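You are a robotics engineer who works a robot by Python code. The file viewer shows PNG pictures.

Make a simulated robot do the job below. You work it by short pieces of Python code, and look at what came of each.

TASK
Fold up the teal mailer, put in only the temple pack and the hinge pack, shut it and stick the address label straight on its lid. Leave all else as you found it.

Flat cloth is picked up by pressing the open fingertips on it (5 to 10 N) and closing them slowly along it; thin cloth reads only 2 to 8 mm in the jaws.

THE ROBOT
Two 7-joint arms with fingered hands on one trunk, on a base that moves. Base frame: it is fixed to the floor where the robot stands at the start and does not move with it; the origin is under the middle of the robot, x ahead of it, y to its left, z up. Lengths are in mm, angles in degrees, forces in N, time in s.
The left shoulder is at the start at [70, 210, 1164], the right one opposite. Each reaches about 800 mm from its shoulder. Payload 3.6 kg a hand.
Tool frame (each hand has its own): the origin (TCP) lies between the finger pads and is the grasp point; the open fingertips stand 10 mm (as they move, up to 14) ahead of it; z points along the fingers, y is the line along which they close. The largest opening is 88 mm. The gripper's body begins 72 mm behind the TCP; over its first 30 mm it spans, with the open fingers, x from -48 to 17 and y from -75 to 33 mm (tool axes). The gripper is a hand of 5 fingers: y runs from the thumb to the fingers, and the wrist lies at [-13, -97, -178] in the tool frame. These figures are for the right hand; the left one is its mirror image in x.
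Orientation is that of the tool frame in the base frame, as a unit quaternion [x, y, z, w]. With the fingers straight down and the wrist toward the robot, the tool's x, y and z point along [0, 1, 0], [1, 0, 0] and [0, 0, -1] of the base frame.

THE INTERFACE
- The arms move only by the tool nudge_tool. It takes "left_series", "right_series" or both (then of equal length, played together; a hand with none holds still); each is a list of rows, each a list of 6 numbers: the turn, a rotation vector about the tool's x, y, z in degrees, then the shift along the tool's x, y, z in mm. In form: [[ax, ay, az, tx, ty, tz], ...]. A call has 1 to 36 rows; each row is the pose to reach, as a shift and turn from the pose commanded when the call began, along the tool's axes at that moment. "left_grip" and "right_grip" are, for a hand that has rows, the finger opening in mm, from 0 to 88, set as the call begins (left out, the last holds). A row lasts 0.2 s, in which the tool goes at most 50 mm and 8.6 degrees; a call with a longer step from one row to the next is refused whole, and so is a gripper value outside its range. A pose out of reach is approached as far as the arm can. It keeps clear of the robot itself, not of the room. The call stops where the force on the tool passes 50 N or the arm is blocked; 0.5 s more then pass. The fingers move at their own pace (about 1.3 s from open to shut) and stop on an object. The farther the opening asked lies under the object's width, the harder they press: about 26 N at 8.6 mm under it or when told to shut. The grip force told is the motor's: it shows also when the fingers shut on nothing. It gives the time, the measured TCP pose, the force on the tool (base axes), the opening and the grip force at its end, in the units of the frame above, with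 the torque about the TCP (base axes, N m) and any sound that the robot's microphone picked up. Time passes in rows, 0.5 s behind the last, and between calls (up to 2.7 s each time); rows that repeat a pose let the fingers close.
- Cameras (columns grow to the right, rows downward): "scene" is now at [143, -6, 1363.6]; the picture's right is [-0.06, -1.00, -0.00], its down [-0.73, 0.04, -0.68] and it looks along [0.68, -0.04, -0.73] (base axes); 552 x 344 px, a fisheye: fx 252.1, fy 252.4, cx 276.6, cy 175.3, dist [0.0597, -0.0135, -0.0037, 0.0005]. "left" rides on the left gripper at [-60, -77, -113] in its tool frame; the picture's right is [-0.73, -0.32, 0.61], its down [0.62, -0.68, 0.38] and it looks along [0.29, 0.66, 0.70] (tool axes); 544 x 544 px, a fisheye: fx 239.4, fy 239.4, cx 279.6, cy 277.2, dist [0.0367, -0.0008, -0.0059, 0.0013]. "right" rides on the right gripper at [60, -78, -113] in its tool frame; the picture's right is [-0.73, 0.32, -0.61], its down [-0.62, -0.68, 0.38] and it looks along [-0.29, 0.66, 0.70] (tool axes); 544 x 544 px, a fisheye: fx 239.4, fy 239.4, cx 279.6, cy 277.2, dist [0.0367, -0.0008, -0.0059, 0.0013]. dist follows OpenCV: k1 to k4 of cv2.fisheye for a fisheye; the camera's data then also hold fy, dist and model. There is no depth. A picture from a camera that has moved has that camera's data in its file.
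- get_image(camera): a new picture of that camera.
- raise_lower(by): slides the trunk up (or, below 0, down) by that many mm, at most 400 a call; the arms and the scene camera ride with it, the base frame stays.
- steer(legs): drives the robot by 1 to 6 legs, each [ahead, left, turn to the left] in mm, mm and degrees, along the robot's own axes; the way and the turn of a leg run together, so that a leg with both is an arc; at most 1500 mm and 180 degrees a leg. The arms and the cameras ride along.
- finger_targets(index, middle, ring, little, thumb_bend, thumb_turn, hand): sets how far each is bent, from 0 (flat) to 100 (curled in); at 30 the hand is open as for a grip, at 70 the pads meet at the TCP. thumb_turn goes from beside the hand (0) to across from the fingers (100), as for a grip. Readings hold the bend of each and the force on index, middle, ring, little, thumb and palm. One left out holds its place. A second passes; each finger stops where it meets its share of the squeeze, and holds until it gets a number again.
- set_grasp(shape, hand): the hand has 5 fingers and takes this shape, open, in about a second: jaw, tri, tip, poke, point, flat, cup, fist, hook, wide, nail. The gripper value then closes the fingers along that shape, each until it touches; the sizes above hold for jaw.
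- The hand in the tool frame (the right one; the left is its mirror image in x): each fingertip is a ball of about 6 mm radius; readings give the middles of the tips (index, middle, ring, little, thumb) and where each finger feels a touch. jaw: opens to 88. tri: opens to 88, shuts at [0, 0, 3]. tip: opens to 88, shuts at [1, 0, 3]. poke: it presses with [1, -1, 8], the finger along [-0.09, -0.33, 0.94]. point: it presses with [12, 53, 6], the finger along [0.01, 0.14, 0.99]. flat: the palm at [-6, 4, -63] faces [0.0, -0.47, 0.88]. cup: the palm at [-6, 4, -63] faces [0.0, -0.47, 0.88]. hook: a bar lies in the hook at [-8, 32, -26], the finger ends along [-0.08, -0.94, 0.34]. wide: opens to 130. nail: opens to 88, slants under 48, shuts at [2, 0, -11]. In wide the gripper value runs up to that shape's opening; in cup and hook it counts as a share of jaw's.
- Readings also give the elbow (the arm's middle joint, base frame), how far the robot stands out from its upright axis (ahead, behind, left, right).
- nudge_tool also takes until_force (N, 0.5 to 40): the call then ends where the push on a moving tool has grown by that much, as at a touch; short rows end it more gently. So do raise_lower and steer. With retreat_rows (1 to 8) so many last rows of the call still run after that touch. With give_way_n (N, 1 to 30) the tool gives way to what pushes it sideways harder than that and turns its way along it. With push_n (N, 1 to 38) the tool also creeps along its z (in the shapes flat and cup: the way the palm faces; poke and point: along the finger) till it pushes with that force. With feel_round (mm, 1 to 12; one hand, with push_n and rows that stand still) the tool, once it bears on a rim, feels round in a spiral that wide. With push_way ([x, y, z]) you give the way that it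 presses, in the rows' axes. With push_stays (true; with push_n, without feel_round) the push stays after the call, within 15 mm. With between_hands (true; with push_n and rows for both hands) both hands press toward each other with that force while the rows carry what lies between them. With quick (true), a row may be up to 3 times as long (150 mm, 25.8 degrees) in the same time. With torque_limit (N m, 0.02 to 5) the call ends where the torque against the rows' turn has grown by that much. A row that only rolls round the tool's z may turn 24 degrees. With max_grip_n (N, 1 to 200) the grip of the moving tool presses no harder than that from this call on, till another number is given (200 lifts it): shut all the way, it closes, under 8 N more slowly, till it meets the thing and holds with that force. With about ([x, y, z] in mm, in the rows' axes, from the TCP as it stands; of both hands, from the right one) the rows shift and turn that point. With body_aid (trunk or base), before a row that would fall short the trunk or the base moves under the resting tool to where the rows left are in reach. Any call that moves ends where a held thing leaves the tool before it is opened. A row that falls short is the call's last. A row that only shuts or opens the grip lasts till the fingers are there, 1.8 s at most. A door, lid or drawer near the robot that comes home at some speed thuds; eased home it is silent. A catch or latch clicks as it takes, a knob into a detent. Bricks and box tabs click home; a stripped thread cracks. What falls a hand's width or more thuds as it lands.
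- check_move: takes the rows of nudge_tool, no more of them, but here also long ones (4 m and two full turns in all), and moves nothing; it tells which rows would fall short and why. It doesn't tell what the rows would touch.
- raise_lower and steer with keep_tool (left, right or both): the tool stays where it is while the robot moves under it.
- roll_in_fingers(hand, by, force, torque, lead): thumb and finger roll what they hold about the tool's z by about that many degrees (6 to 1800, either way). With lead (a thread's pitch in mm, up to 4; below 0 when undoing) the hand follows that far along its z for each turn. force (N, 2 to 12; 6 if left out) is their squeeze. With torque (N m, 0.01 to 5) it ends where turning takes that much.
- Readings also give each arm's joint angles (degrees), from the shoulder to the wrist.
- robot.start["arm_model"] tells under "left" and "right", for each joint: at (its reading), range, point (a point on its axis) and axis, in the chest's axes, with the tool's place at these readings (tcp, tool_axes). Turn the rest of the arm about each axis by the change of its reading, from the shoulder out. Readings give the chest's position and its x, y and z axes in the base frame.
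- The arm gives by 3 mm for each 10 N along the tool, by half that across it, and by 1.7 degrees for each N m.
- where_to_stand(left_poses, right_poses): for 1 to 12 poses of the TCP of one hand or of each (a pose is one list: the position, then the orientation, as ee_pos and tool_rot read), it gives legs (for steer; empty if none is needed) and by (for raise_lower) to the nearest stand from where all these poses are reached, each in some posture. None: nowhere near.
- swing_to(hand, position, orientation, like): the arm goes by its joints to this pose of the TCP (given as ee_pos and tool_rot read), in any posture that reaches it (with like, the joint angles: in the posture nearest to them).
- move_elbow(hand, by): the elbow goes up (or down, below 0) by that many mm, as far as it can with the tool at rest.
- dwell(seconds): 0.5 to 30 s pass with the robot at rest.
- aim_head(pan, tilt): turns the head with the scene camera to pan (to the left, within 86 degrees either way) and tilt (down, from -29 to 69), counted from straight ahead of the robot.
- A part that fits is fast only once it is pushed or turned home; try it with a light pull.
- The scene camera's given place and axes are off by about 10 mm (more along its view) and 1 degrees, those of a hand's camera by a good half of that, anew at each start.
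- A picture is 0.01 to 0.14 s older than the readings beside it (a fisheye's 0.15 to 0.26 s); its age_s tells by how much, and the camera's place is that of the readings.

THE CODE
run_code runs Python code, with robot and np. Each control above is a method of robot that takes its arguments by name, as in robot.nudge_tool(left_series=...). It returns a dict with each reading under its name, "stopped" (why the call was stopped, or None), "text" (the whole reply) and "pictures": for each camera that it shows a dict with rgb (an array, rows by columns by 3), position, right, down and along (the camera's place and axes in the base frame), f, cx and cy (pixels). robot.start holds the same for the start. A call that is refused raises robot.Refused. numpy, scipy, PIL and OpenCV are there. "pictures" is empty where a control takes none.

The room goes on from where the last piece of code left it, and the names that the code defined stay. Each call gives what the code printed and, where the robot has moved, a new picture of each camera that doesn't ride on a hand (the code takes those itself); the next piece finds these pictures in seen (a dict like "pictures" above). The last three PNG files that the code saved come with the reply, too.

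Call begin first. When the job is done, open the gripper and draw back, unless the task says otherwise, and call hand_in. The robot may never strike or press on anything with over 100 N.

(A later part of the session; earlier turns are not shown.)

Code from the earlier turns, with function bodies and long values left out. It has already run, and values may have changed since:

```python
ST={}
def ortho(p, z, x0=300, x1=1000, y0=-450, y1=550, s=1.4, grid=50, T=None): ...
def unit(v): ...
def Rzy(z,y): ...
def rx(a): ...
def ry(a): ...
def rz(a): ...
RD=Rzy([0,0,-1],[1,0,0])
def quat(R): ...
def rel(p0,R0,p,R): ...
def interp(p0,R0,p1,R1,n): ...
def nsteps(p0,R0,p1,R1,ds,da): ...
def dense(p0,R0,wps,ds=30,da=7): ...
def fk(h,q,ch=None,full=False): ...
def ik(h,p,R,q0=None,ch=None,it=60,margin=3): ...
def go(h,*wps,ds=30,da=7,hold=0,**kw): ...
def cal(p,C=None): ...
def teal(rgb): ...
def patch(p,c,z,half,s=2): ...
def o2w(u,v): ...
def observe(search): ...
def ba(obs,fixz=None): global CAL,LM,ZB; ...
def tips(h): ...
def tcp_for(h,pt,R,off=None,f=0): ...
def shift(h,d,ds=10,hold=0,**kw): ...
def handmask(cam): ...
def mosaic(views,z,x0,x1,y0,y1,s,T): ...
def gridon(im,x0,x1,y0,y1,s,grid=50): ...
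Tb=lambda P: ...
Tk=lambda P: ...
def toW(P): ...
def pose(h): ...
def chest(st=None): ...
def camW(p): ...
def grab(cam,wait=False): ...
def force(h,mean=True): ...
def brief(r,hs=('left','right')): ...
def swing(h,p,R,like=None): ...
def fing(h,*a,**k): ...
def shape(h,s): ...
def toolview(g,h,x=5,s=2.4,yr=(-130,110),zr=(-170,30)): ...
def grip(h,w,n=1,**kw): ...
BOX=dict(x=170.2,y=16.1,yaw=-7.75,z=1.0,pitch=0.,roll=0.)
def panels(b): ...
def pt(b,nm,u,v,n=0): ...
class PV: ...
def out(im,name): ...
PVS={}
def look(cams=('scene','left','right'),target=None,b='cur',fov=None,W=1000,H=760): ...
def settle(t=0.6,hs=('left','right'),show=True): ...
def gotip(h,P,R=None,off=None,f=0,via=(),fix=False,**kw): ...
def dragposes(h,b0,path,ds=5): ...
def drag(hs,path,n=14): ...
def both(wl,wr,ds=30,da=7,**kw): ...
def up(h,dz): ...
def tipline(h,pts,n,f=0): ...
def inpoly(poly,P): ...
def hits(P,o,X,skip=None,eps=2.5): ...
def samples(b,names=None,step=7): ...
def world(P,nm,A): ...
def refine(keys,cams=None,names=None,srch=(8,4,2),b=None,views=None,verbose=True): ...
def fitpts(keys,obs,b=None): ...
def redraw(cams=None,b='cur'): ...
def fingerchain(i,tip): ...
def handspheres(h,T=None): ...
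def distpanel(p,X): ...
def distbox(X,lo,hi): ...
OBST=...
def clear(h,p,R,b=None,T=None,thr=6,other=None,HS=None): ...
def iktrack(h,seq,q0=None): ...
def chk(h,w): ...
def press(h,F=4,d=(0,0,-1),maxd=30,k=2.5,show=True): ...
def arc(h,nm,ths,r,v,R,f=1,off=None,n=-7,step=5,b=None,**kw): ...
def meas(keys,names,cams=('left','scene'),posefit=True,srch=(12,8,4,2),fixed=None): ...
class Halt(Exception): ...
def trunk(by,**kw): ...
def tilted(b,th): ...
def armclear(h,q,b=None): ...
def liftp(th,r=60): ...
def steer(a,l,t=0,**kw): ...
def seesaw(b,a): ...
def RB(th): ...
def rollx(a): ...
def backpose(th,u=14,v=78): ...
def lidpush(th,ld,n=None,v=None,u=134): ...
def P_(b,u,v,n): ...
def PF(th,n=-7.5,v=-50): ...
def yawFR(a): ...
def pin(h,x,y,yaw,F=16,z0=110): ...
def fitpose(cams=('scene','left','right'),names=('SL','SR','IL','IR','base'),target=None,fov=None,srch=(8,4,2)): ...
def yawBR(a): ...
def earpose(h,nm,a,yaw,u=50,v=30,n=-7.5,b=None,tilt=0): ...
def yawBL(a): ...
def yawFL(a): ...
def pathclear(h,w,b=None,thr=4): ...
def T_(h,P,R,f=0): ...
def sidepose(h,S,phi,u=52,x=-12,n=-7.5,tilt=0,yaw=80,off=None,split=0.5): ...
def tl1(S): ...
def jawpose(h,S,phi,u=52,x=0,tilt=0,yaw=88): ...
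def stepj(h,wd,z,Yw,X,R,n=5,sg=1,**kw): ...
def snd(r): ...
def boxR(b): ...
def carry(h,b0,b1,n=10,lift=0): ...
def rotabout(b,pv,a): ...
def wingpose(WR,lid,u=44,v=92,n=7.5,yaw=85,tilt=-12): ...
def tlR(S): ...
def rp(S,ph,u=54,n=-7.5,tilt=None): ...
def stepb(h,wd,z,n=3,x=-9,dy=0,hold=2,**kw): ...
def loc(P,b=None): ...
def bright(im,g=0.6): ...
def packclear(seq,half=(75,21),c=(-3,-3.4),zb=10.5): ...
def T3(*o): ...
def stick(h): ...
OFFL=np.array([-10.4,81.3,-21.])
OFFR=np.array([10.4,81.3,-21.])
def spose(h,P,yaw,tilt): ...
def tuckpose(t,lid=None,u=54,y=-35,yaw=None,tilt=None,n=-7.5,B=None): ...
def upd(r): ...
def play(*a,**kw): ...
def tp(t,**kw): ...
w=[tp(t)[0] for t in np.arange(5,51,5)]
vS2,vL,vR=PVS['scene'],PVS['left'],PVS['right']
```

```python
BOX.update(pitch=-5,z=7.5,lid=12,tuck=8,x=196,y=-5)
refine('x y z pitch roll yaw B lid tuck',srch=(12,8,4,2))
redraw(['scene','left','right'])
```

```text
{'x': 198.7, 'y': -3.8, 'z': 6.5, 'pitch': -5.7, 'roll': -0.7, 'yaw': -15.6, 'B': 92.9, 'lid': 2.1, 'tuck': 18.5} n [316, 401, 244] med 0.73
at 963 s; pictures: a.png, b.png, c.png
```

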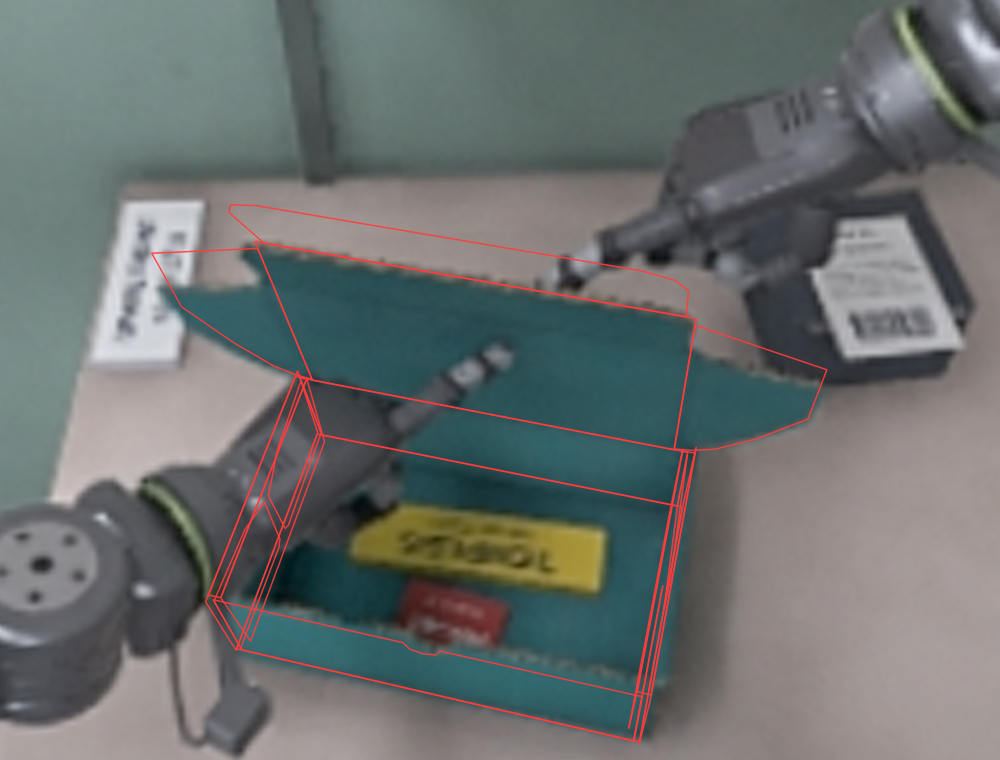

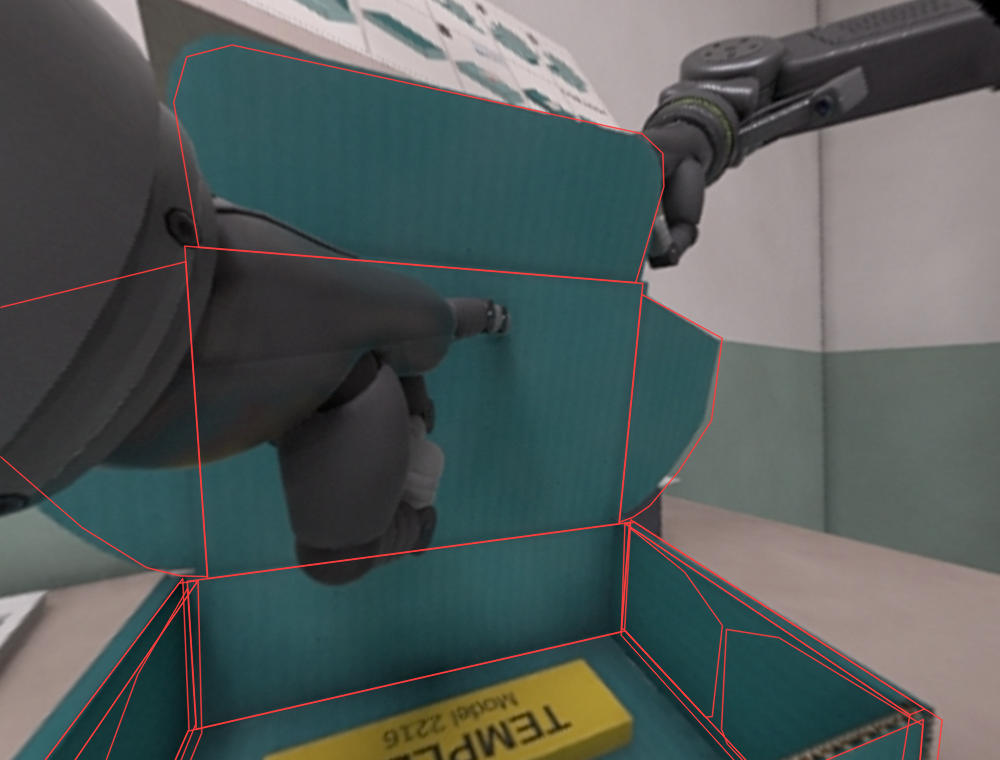

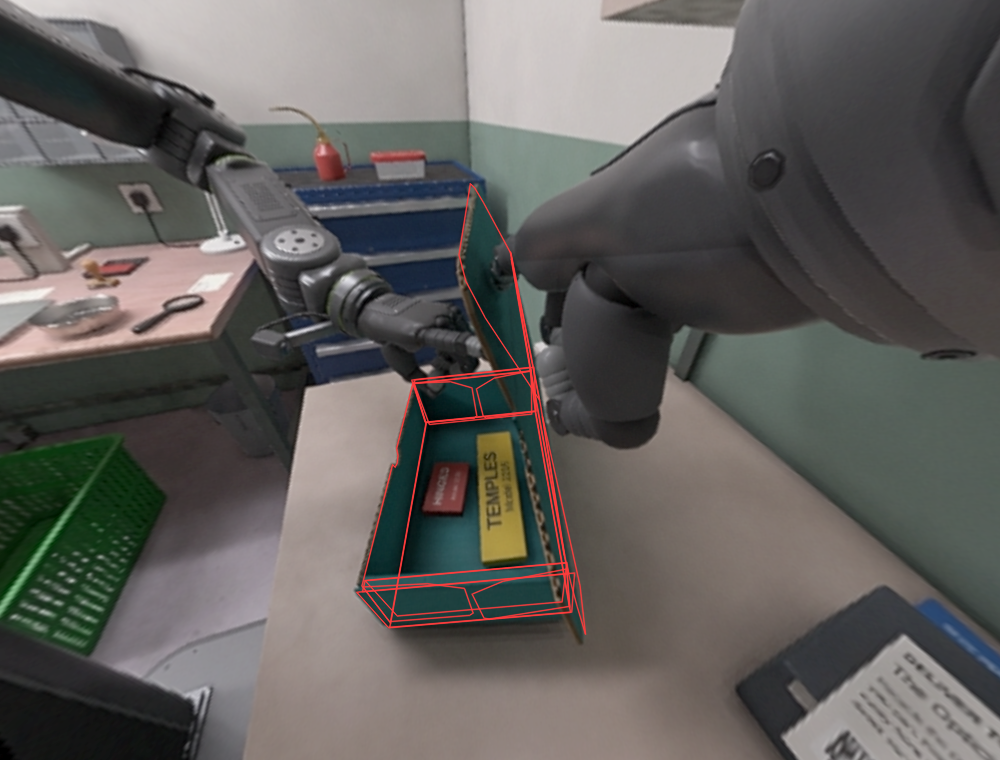

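```python
print(loc(tips('left')[0]),loc(tips('right')[0]))
BOX.update(pitch=0,roll=0,z=1,B=91,lid=18,x=199,y=-4,yaw=-15)
def tq(t,lid,y=-8,u=54,Wyaw=84,tilt=0):
    b=dict(BOX,tuck=t,lid=lid); return spose('right',pt(b,'tuck',u,y,-7.5),Wyaw-BOX['yaw'],tilt),b
w=[]
for t,y,tl in((35,-20,-3),(45,-10,2),(56,-8,7)):
    x,b=tq(t,18,y=y,tilt=tl); w.append(x); print(np.round(loc(x[0]+x[1]@OFFR)),clear('right',*x,b,other=pose('left')),clear('left',*pose('left'),b))
r=go('right',*w,until_force=8)
BOX.update(tuck=56)
look(target=pt(BOX,'lid',70,0,20),fov={'scene':45,'left':110,'right':110})
refine('x y yaw lid tuck',srch=(12,8,4,2))
redraw(['scene','left','right'])
```

```text
[ 25.3  -15.63 193.74] [ 16.31 -36.84 256.94]
[-13. -20. 249.] ['tuck/idx3:-1'] ['lid/idx3:-0']
[-19. -10. 241.] ['tuck/idx3:-2'] ['lid/idx3:-0']
[-24.  -8. 232.] ['tuck/idx3:-2'] ['lid/idx3:-0']
t=967.4
 right p=[173.8 -89.5 220.6] F=[-0.3  0.7  0.7] w=68.6 ff=[0.2, 0.0, 0.0, 0.1, 0.0, 0.0] q=[98, 42, -109, 107, 106, -48, -28]
{'x': 205.1, 'y': -1.7, 'yaw': -13.1, 'lid': 23.0, 'tuck': 47.1} n [87, 76, 45] med 0.72
at 967 s; pictures: scene, a.png, b.png, c.png
```

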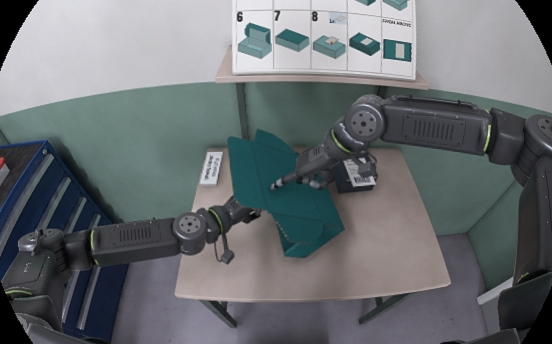

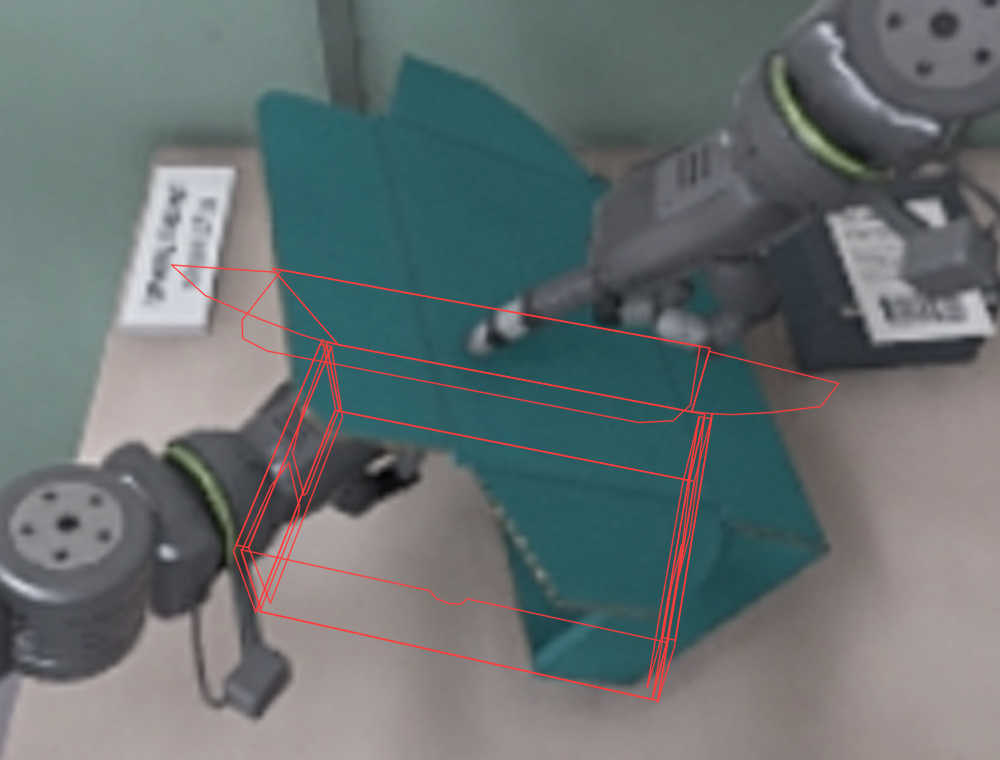

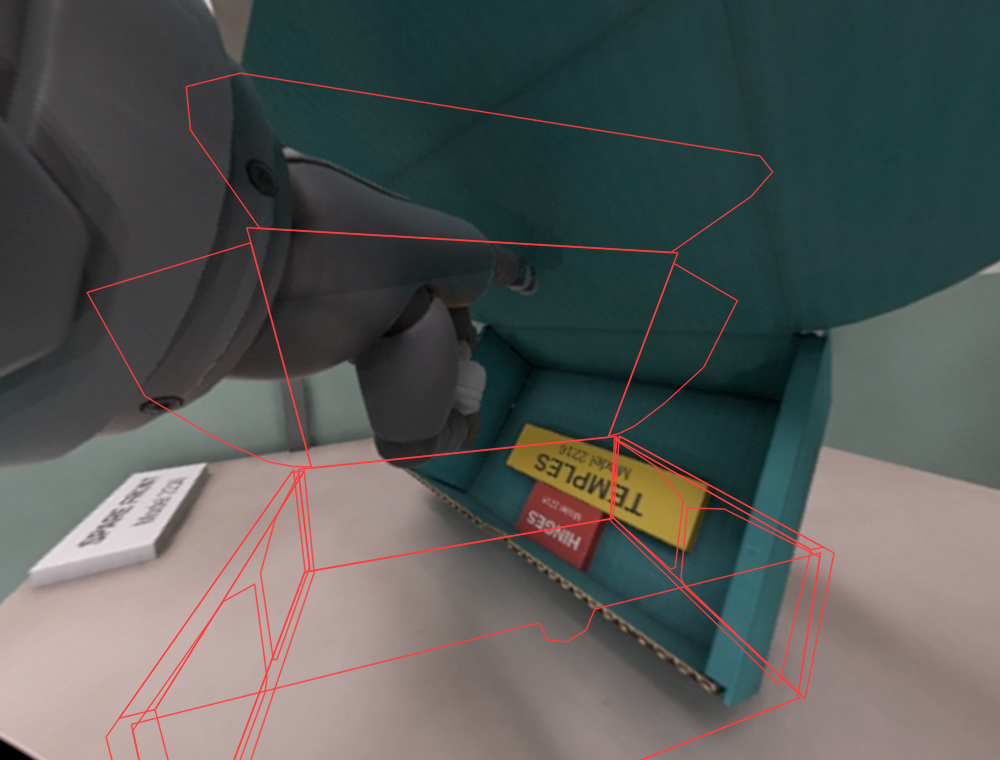

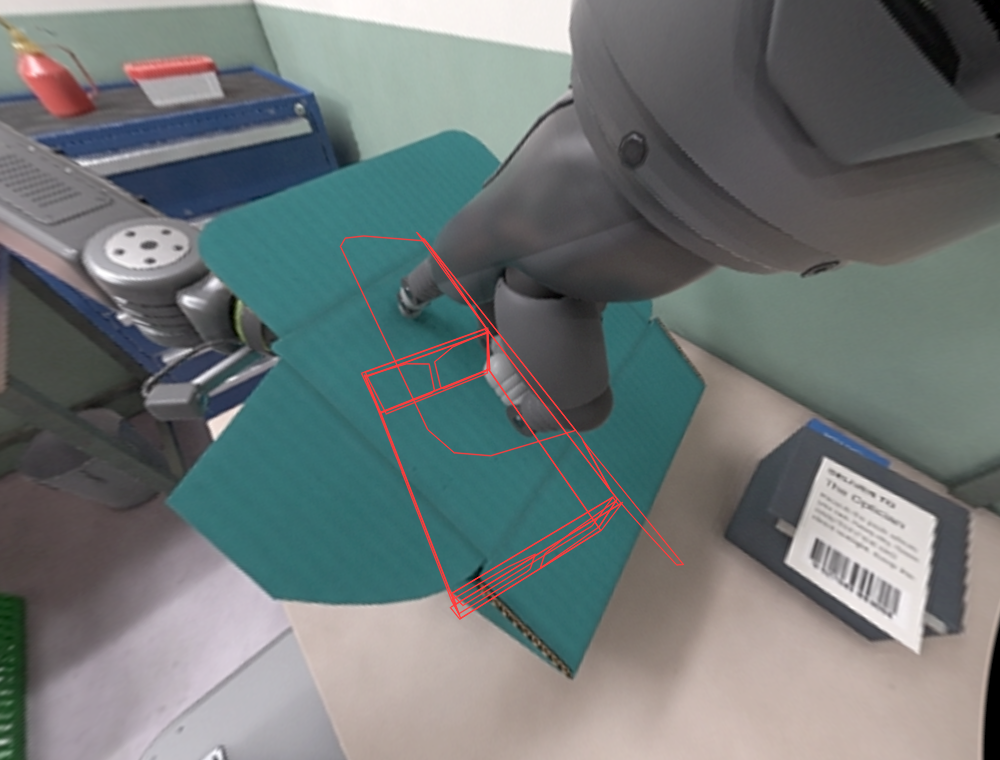

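```python
BOX.update(x=250,y=-50,z=52,pitch=-45,roll=0,yaw=-65,lid=8,tuck=5,B=90,WL=0,WR=0)
obs=[('scene','lid',144,107.7,388,118),('scene','WL',64,115,406,54),('scene','lid',144,-107.7,452,455),('scene','WR',64,115,560,605),('scene','base',74,-118.6,829,547),('scene','base',-74,-118.6,640,684),('scene','SR',73,-75,533,670),
('right','WR',64,115,168,501),('right','WR',64,62,275,599),('right','base',74,-118.6,573,679),('right','base',74,118.6,706,386),('right','lid',144,-107.7,278,346),('left','SR',73,-75,727,704),('left','SR',73,75,829,335)]
fitpts('x y z pitch roll yaw lid tuck B',obs)
refine('x y z pitch roll yaw lid tuck B',srch=(6,3,2))
redraw(['scene','left','right'])
P=panels(BOX); print(np.round(P['base']['pts'])); print(np.round(P['F']['pts'][[1,-2]])); print(np.round(P['lid']['pts'])); print(np.round(P['tuck']['pts'][[3,4]]))
print(clear('left',*pose('left'),thr=15),clear('right',*pose('right'),thr=15))
```

```text
{'x': 241.8, 'y': -107.4, 'z': 60.8, 'pitch': -54.4, 'roll': -0.3, 'yaw': -77.8, 'lid': 14.2, 'tuck': 5.0, 'B': 82.5} res [-8. -7.  5. -5.  6.  5. -5.  2. -1.  3. -3. -2.  3.  4.  7. -2.  5. -0.  0. -4.  1. -2.  1. -2.  7.  3.  5. -6.]
{'x': 242.7, 'y': -106.0, 'z': 61.4, 'pitch': -53.9, 'roll': 0.4, 'yaw': -77.8, 'lid': 8.3, 'tuck': -1.4, 'B': 87.8} n [307, 336, 186] med 0.59
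[[ 118.  -89.    1.]
 [ 136. -174.  121.]
 [ 368. -123.  122.]
 [ 349.  -37.    2.]]
[[108. -32.  45.]
 [333.  18.  46.]]
[[ 134. -116.  166.]
 [ 106.    6.  238.]
 [ 317.   53.  239.]
 [ 344.  -69.  167.]]
[[118.  69. 274.]
 [280. 105. 275.]]
['lid/idx3:10'] ['lid/idx3:-1']
at 967 s; pictures: a.png, b.png, c.png
```

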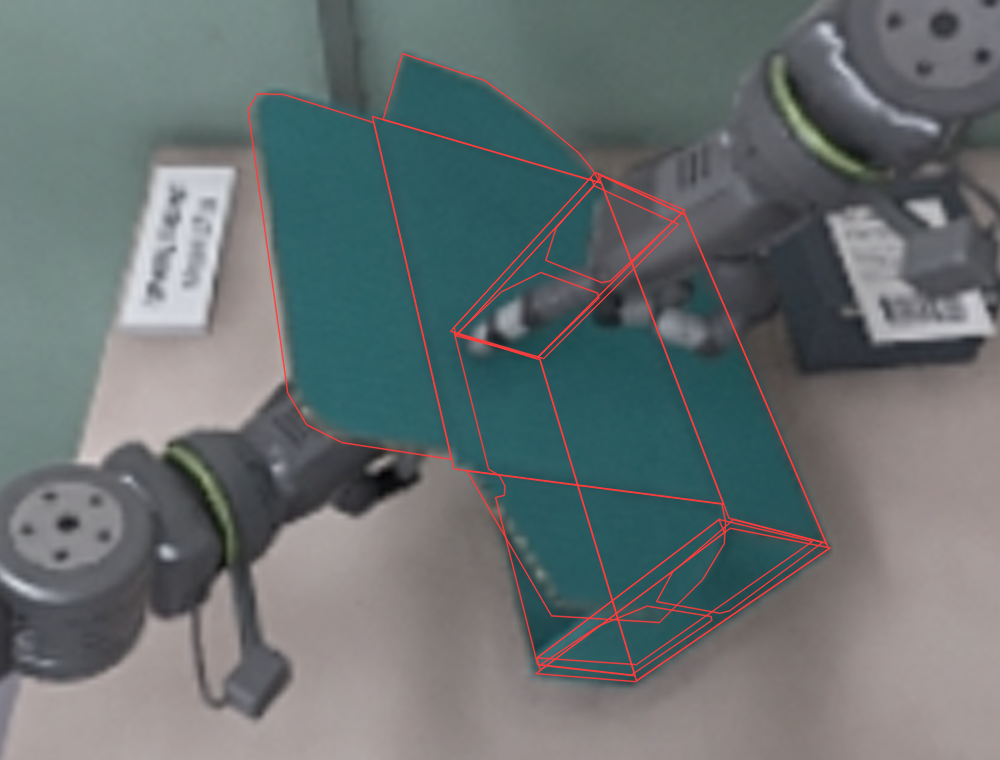

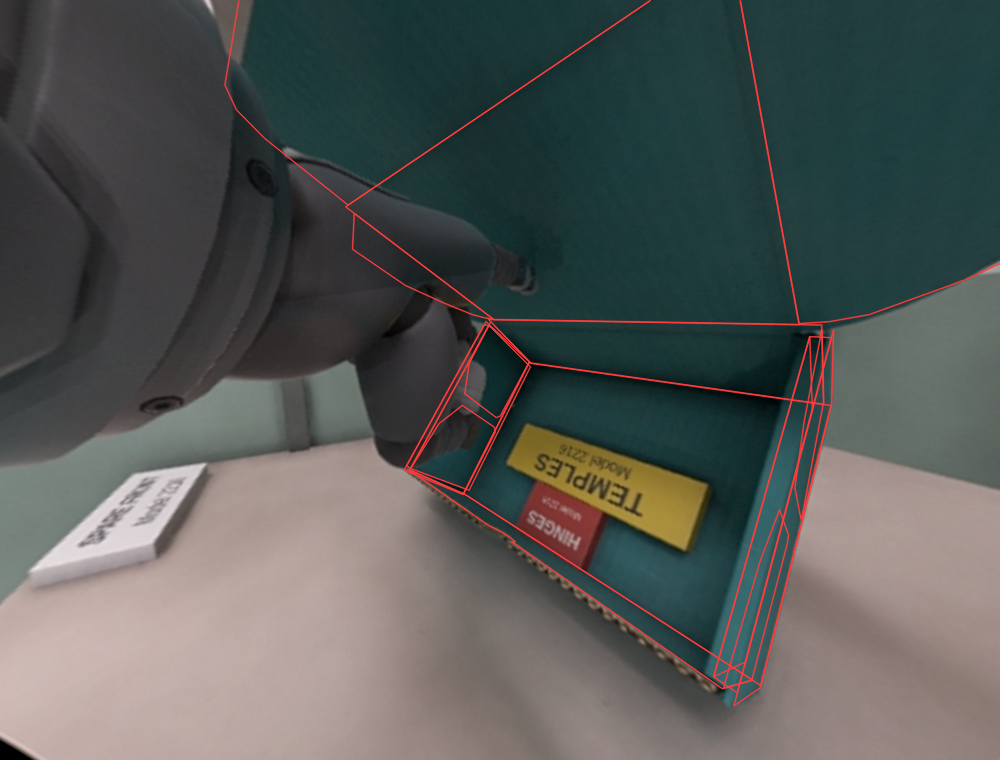

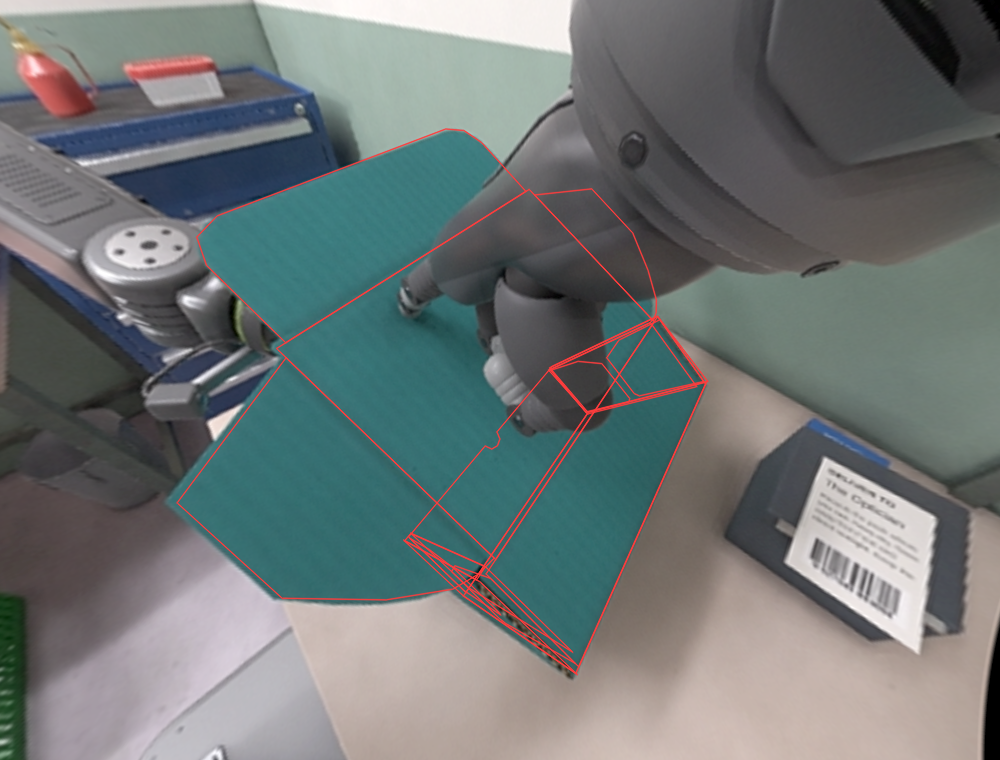

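```python
B0=dict(BOX); E0=pt(B0,'base',-74,0,0)
def tipped(pitch):
    b=dict(B0,pitch=pitch); d=E0-pt(b,'base',-74,0,0); return dict(b,x=b['x']+d[0],y=b['y']+d[1],z=b['z']+d[2])
def onpanel(P,nm,b):
    q=panels(b)[nm]; d=np.array(P)-q['o']; return np.array([d@q['u'],d@q['v'],d@q['n']])
pr,Rr0=pose('right'); pl,Rl0=pose('left')
ar=onpanel(pr+Rr0@OFFR,'lid',B0); al=onpanel(pl+Rl0@OFFL,'lid',B0); print(ar,al)
wr=[];wl=[]
for pc in np.linspace(B0['pitch'],0,19)[1:]:
    b=tipped(pc); s=(pc-B0['pitch'])/-B0['pitch']
    R=rz(84+8*s)@ry(7-14*s)@RD; P=pt(b,'lid',ar[0],ar[1]*(1-0.6*s),ar[2]); wr.append((P-R@OFFR,R))
    bl=tipped(min(pc,-42)); P=pt(bl,'lid',al[0],al[1],12); wl.append((P-Rl0@OFFL,Rl0))
    if len(wr)%3==0:
        print(round(pc),np.round(wr[-1][0]),clear('right',*wr[-1],b,other=wl[-1],thr=12),clear('left',*wl[-1],b,thr=12))
b=tipped(0); X=np.vstack([np.linspace(q['pts'][i],q['pts'][(i+1)%len(q['pts'])],12) for q in panels(b).values() for i in range(len(q['pts']))])
print({k:round(distbox(X,*v).min()) for k,v in OBST.items()}, np.round(panels(b)['base']['pts']))
chk('right',wr); chk('left',wl)
```

```text
[118.06 -46.62  -6.36] [70.09 -3.62 15.99]
-45 [ 188. -124.  225.] ['lid/idx3:-1'] ['lid/idx3:6']
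-36 [ 202. -159.  224.] ['lid/idx3:-1'] []
-27 [ 217. -193.  217.] ['lid/idx3:-1'] []
-18 [ 231. -227.  204.] ['lid/idx3:-1'] []
-9 [ 244. -258.  186.] ['lid/idx3:-1'] []
0 [ 258. -287.  163.] ['lid/idx3:-1'] []
{'table': 1, 'white': 224, 'disp': 7, 'shelf': 95, 'label': 23, 'card': 114} [[ 118.  -89.    1.]
 [ 149. -233.    1.]
 [ 381. -183.    3.]
 [ 349.  -38.    3.]]
every row is in reach
every row is in reach
at 967 s; pictures: scene
```

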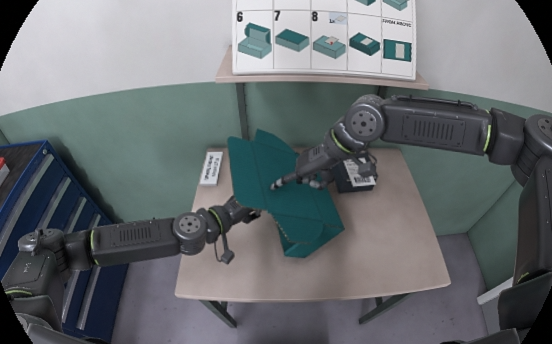

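```python
idx=[0,1,2,4,6,8,10,12,14,15,16,17]
last=(wr[-1][0]+rz(B0['yaw'])@np.array([14,0,0.]),wr[-1][1])
r=play(L=[wl[i] for i in idx]+[wl[-1]]*2,Rr=[wr[i] for i in idx]+[last]*2)
BOX.update(tipped(0)); BOX.update(roll=0,z=1)
look(target=pt(BOX,'base',0,0,90),fov={'scene':50,'left':100,'right':110})
refine('x y yaw B lid tuck',srch=(14,8,4,2))
redraw(['scene','left','right'])
```

```text
t=970.7
 left p=[203.  -25.1 130.8] F=[-0.5 -1.  -0.1] w=68.6 ff=[0.1, 0.0, 0.0, 0.0, 0.1, 0.1] q=[52, 40, -91, 107, 148, 24, -88]
 right p=[ 258.6 -301.1  162.2] F=[0.1 0.  0.2] w=67.9 ff=[0.0, 0.1, 0.0, 0.0, 0.0, 0.0] q=[78, 50, -95, 59, 136, -73, -96]
{'x': 243.8, 'y': -136.5, 'yaw': -82.3, 'B': 90.4, 'lid': 4.2, 'tuck': 10.1} n [497, 432, 126] med 0.64
at 971 s; pictures: scene, a.png, b.png, c.png
```

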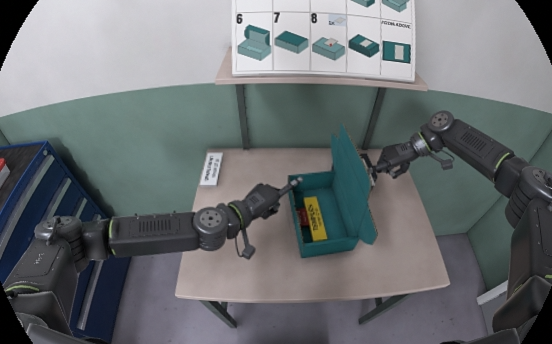

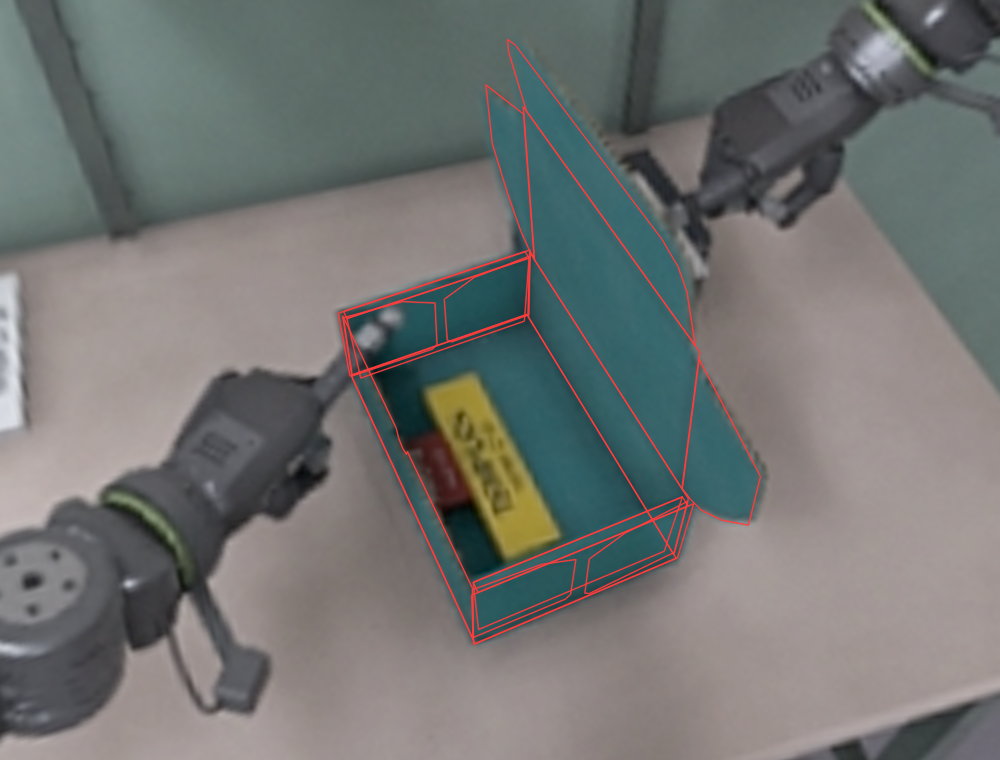

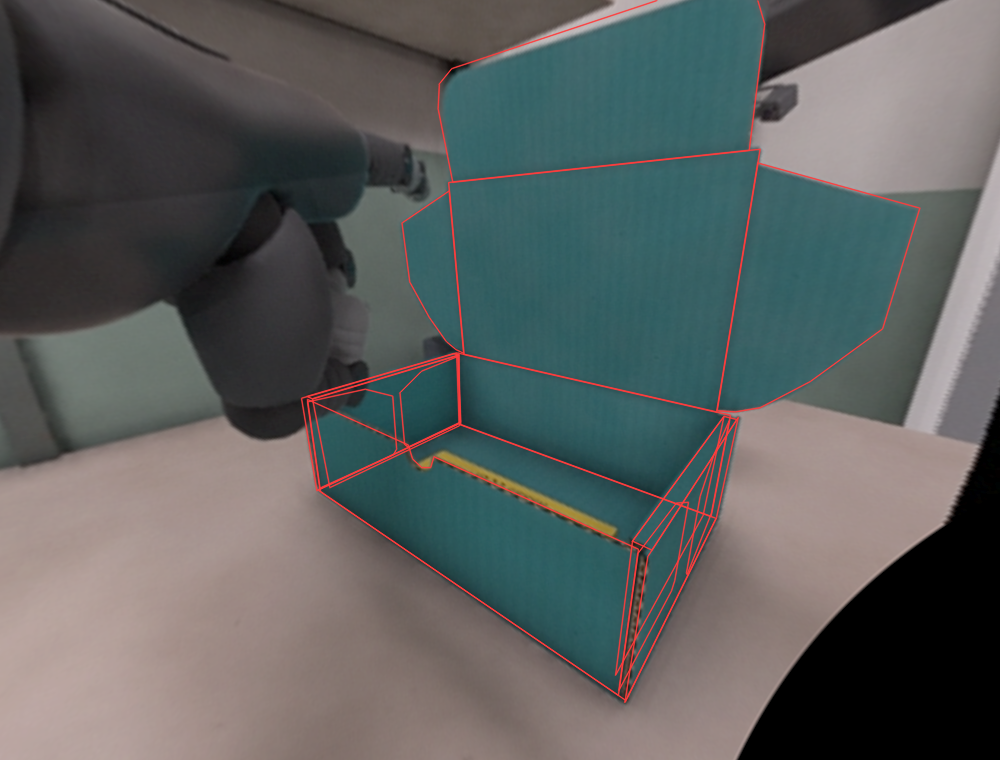

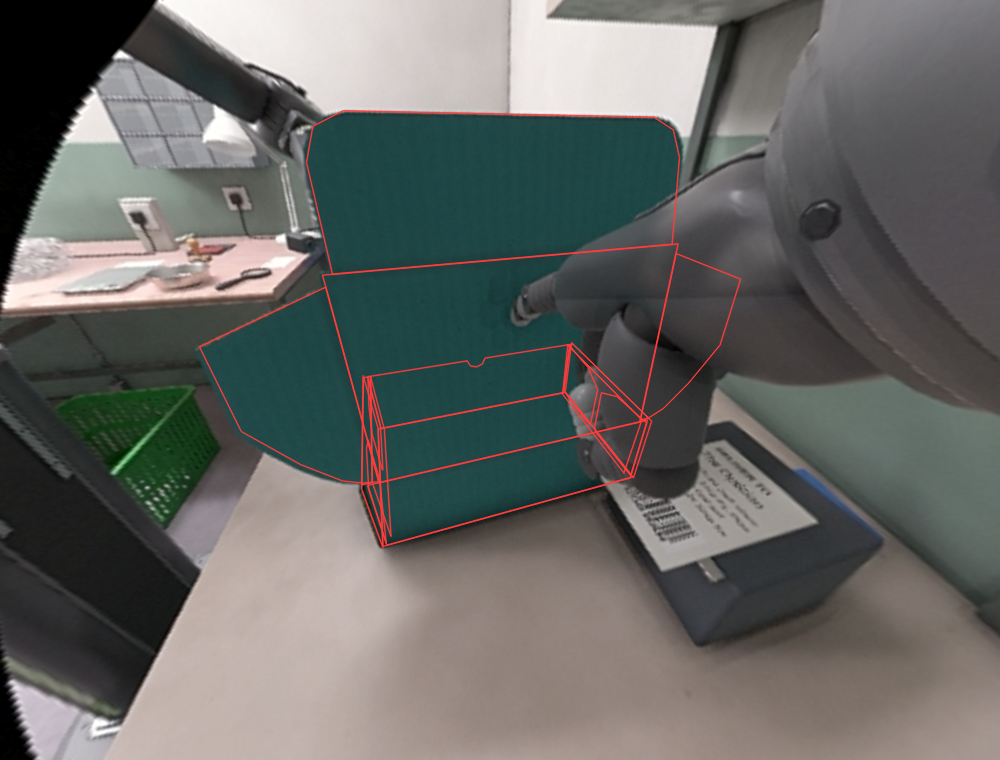

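```python
BOX.update(tuck=5,lid=5)
w=[(np.array([215,-345,170.]),rz(85)@ry(-5)@RD),(np.array([120,-370,180.]),rz(75)@RD)]
pathclear('right',w); go('right',*w,quiet=True)
shape('right','jaw'); grip('right',34,5)
wl=[(np.array([160,30,150.]),rz(-65)@ry(-10)@RD)]
pathclear('left',wl); go('left',*wl,quiet=True)
shape('left','poke')
Rg=rz(BOX['yaw']+90)@RD; G=pt(BOX,'base',-18,-115,56)
w=[(np.array([10,-340,180.]),rz(55)@RD),(np.array([15,-200,160.]),rz(30)@RD),(G+[-25,10,70],rz(12)@RD),(G+[0,0,45],Rg),(G,Rg)]
pathclear('right',w); chk('right',w)
q=None
for p,R in dense(*pose('right'),w,ds=50,da=20):
    q,e,ea=ik('right',p,R,q0=q); print(np.round(p),np.round(q),round(e),armclear('right',q))
```

```text
right path: []  []
left path: []  []
right path: []  []
right hand would fall short: row 2, 3 (row 2: joint 4 at its end (1 is at the shoulder); short by 71.0 mm and 12.0 degrees; another posture of the arm reaches the last pose; with body_aid the robot looks for a place from which the rows are in reach)
[  84. -359.  179.] [ 59.  92. -80. 112. 118. -49. -66.] 0 ('tuck', 229)
[  47. -349.  180.] [ 53. 100. -79. 122. 116. -40. -59.] 0 ('WR', 232)
[  10. -340.  180.] [ 50. 107. -82. 132. 110. -31. -51.] 0 ('WR', 237)
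[  12. -293.  173.] [ 36. 104. -71. 140.  75. -23.  -7.] 0 ('WR', 203)
[  13. -247.  167.] [ 56.  94. -90. 141.  55. -31.  19.] 15 ('WR', 165)
[  15. -200.  160.] [  85.   81. -121.  141.   37.  -39.   49.] 31 ('WR', 125)
[  44. -175.  149.] [  77.   69. -113.  141.   25.  -53.   69.] 20 ('WR', 108)
[  73. -149.  138.] [ 57.  61. -93. 141.  20. -69.  73.] 0 ('WR', 109)
[ 102. -124.  127.] [ 62.  52. -97. 134.  20. -74.  81.] 0 ('WR', 95)
[ 127. -134.  102.] [ 58.  50. -94. 127.  19. -72.  82.] 0 ('WR', 64)
[ 127. -134.   57.] [ 45.  48. -86. 121.  12. -68.  78.] 0 ('WR', 33)
at 979 s; pictures: scene
```

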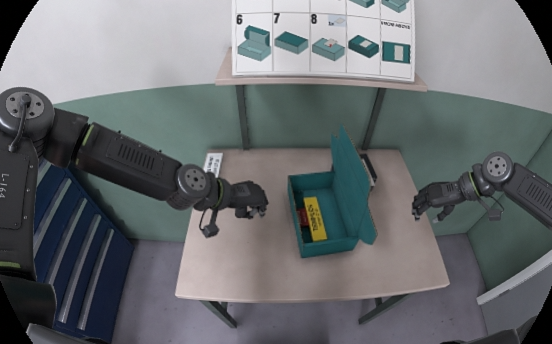

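```python
trunk(50)
w=[(np.array([10,-340,140.]),rz(60)@RD),(np.array([5,-200,130.]),rz(45)@RD),(np.array([50,-135,125.]),rz(28)@RD),(G+[-15,10,60],rz(12)@RD),(G+[0,0,45],Rg),(G,Rg)]
pathclear('right',w,thr=10); chk('right',w)
q=None
for p,R in dense(*pose('right'),w,ds=60,da=20):
    q,e,ea=ik('right',p,R,q0=q); print(np.round(p),np.round(q),round(e),armclear('right',q))
print(pose('left')[0])
```

```text
chest [-288.64   -9.58  509.8 ] None
right path: []  []
every row is in reach
[  85. -360.  199.] [ 56.  90. -81. 109. 119. -47. -70.] 0 ('tuck', 236)
[  48. -350.  170.] [ 43.  94. -78. 116. 117. -34. -68.] 0 ('WR', 226)
[  10. -340.  140.] [ 33.  96. -79. 121. 114. -21. -66.] 0 ('WR', 215)
[   8. -293.  137.] [ 22.  93. -69. 128.  75. -17. -22.] 0 ('WR', 181)
[   7. -247.  133.] [ 18.  86. -66. 134.  39. -24.  16.] 0 ('WR', 154)
[   5. -200.  130.] [ 14.  77. -63. 138.  24. -37.  32.] 0 ('WR', 136)
[  28. -168.  128.] [ 15.  67. -62. 137.  18. -51.  41.] 0 ('WR', 118)
[  50. -135.  125.] [ 21.  56. -66. 135.  13. -62.  50.] 0 ('WR', 109)
[  81. -130.  121.] [ 28.  52. -70. 130.  12. -67.  59.] 0 ('WR', 95)
[ 112. -124.  117.] [ 36.  48. -76. 125.  12. -71.  68.] 0 ('WR', 83)
[ 127. -134.  102.] [ 38.  47. -78. 120.  11. -69.  73.] 0 ('WR', 65)
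[ 127. -134.   57.] [ 30.  44. -74. 113.   6. -64.  70.] 0 ('WR', 36)
[160.14  28.38 198.9 ]
at 980 s; pictures: scene
```

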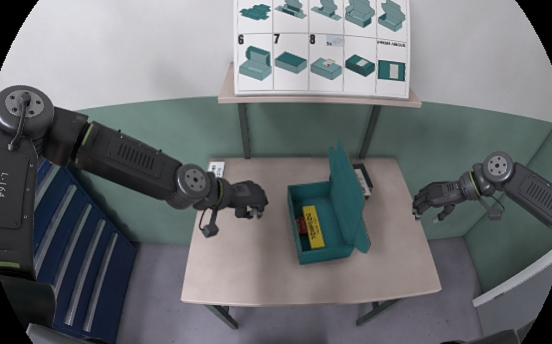

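```python
go('right',*w[:5],quiet=True)
Rl=rz(-55)@RD; offp=np.array(ST['left_fingertips'][0]); print(offp)
Pl=pt(BOX,'base',-52,55,115)
wl=[(Pl-Rl@offp,Rl)]; pathclear('left',wl); go('left',*wl,quiet=True,hold=1)
look(target=pt(BOX,'base',0,0,50),fov={'scene':45,'left':100,'right':100})
refine('x y yaw',srch=(6,3,2)); refine('x y yaw F B lid tuck WL WR',srch=(3,2))
redraw(['scene','left','right'])
print(armclear('right',ST['right_joint angles']),ST['right_joint angles'])
```

```text
[-1.5 -1.2  2.1]
left path: []  []
{'x': 244.5, 'y': -135.0, 'yaw': -82.3} n [200, 250, 213] med 0.76
{'x': 244.1, 'y': -135.0, 'yaw': -82.9, 'F': 91.9, 'B': 92.0, 'lid': 3.8, 'tuck': -1.7, 'WL': -0.2, 'WR': -6.0} n [191, 266, 218] med 0.53
('WR', 67) [52.4, 47.5, -95.3, 119.8, 12.2, -67.0, 83.7]
at 987 s; pictures: scene, a.png, b.png, c.png
```

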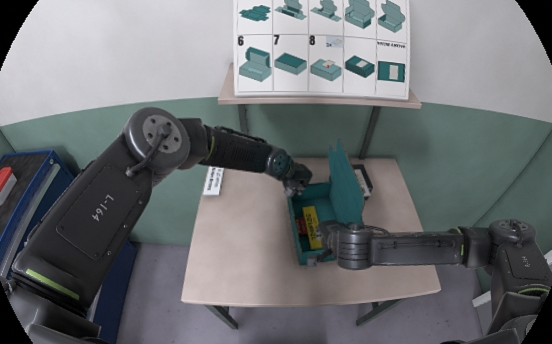

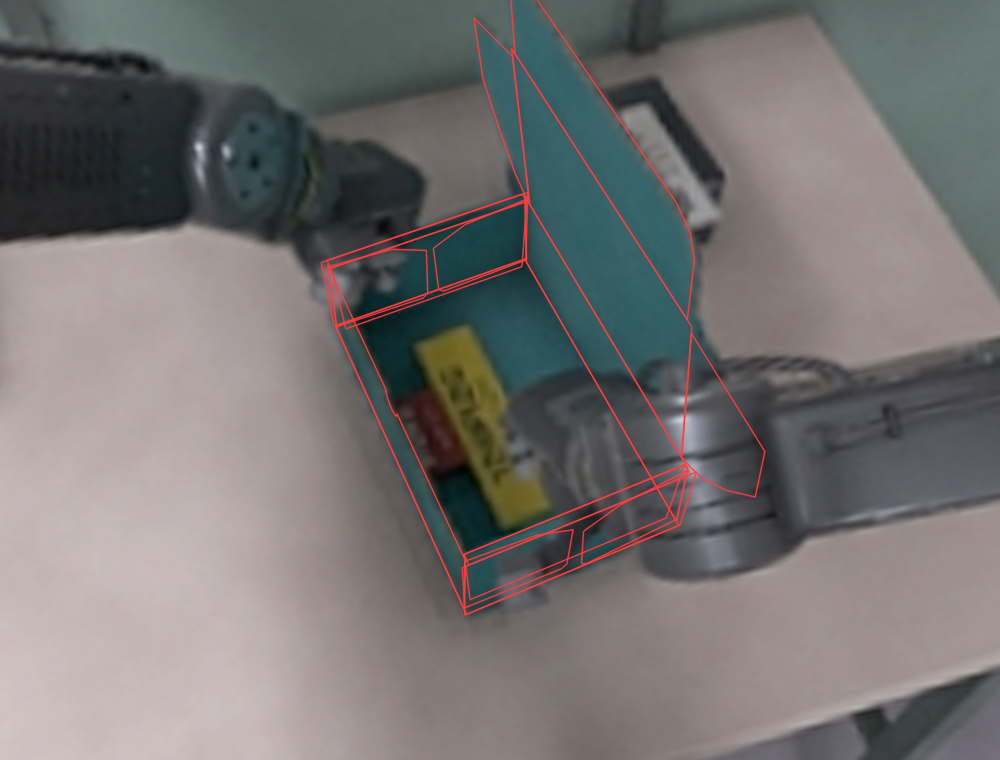

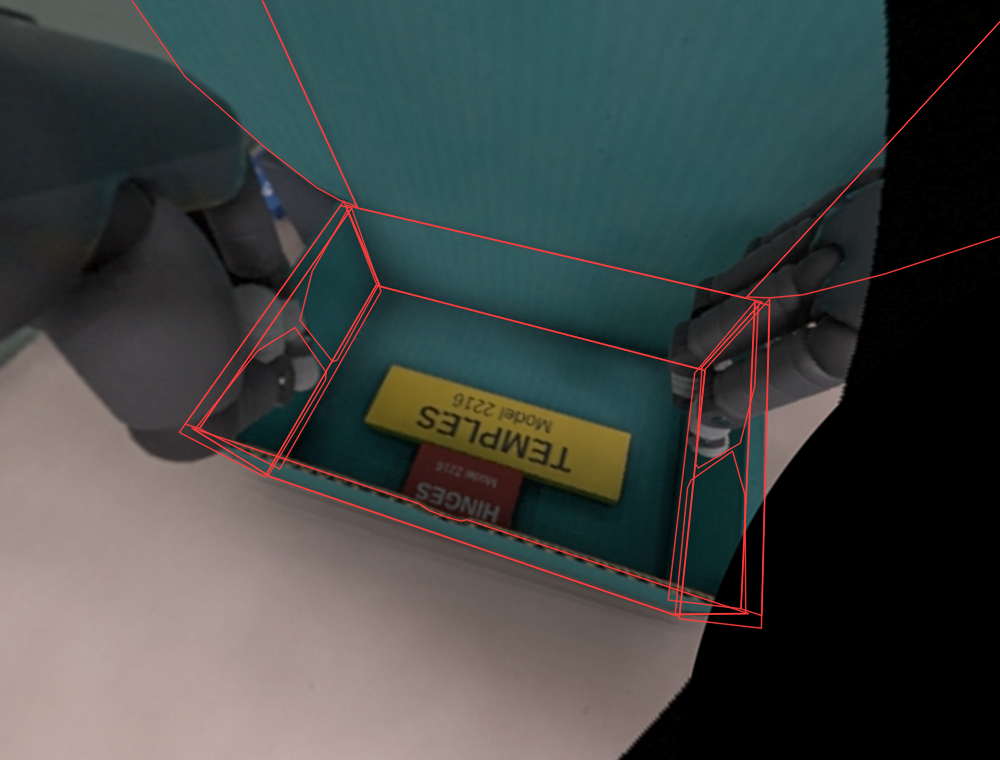

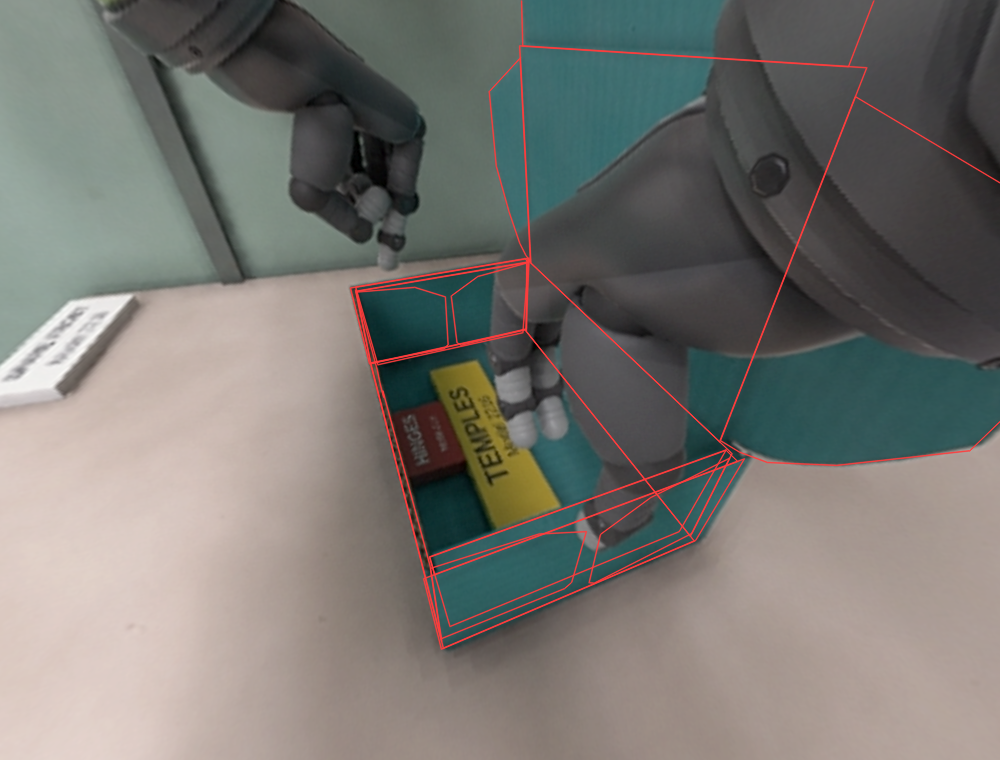

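```python
Rg=rz(BOX['yaw']+90)@RD; G=pt(BOX,'base',-18,-115,56)
go('right',(G,Rg),quiet=True,until_force=5)
grip('right',0,8,max_grip_n=7)
Pl=pt(BOX,'base',-58,55,60); go('left',(Pl-Rl@offp,Rl),quiet=True,until_force=4)
b0=dict(BOX); G1=np.array([94,-125,G[2]]); wl=[];wr=[];N=28
for k in range(1,N+1):
    s=k/N; yaw=b0['yaw']*(1-s); Gk=G+(G1-G)*s+[0,12*np.sin(np.pi*s),0]; c=Gk-rz(yaw)@np.array([-18,-115,0]); b=dict(b0,x=c[0],y=c[1],yaw=yaw)
    R=rz(-55+5*np.sin(np.pi*s)-8*s)@RD
    wl.append((pt(b,'base',-66.5,55,60)-R@offp,R)); wr.append((Gk,rz(yaw+90)@RD))
    if k%4==0:
        X=np.vstack([q['pts'] for q in panels(b).values()])
        print(k,round(yaw),clear('left',*wl[-1],b,other=wr[-1],thr=3),round(distbox(X,*OBST['disp']).min()),round(distbox(X,*OBST['white']).min()))
r=play(L=wl,Rr=wr,until_force=8)
BOX.update(b)
look(target=pt(BOX,'base',0,0,50),fov={'scene':45,'left':100,'right':100})
refine('x y yaw',srch=(10,5,2))
redraw(['scene','left','right'])
```

```text
4 -71 ['F/idx3:-1'] 65 186
8 -59 ['F/idx3:-1'] 120 157
12 -47 ['F/idx3:-1'] 154 158
16 -36 ['F/idx3:-1'] 151 165
20 -24 ['F/idx3:-1'] 150 151
24 -12 ['F/idx3:-1'] 154 161
28 0 ['F/idx3:-1'] 155 195
t=1009.9
 left p=[47.3 44.2 63.9] F=[ 0.4 -0.7  0.5] w=0.1 ff=[1.5, 0.0, 0.1, 0.0, 0.1, 0.1] q=[61, 43, -114, 117, 19, -33, 44]
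 right p=[  90.5 -123.3   57.6] F=[-0.7  0.7  0. ] w=4.6 ff=[2.5, 1.3, 1.1, 1.9, 6.4, 0.1] q=[40, 49, -77, 102, 81, -44, -51]
  * left_touch: [[-8.8, -0.6, -10.9], None, None, None, None]
  * right_touch: [[4.9, 3.0, 4.6], [-9.1, 2.7, 2.2], [-22.9, 2.0, -0.2], [-36.5, 2.6, -10.3], [1.1, -7.2, 1.0]]
{'x': 109.9, 'y': -9.8, 'yaw': -1.2} n [450, 294, 232] med 0.71
at 1010 s; pictures: scene, a.png, b.png, c.png
```

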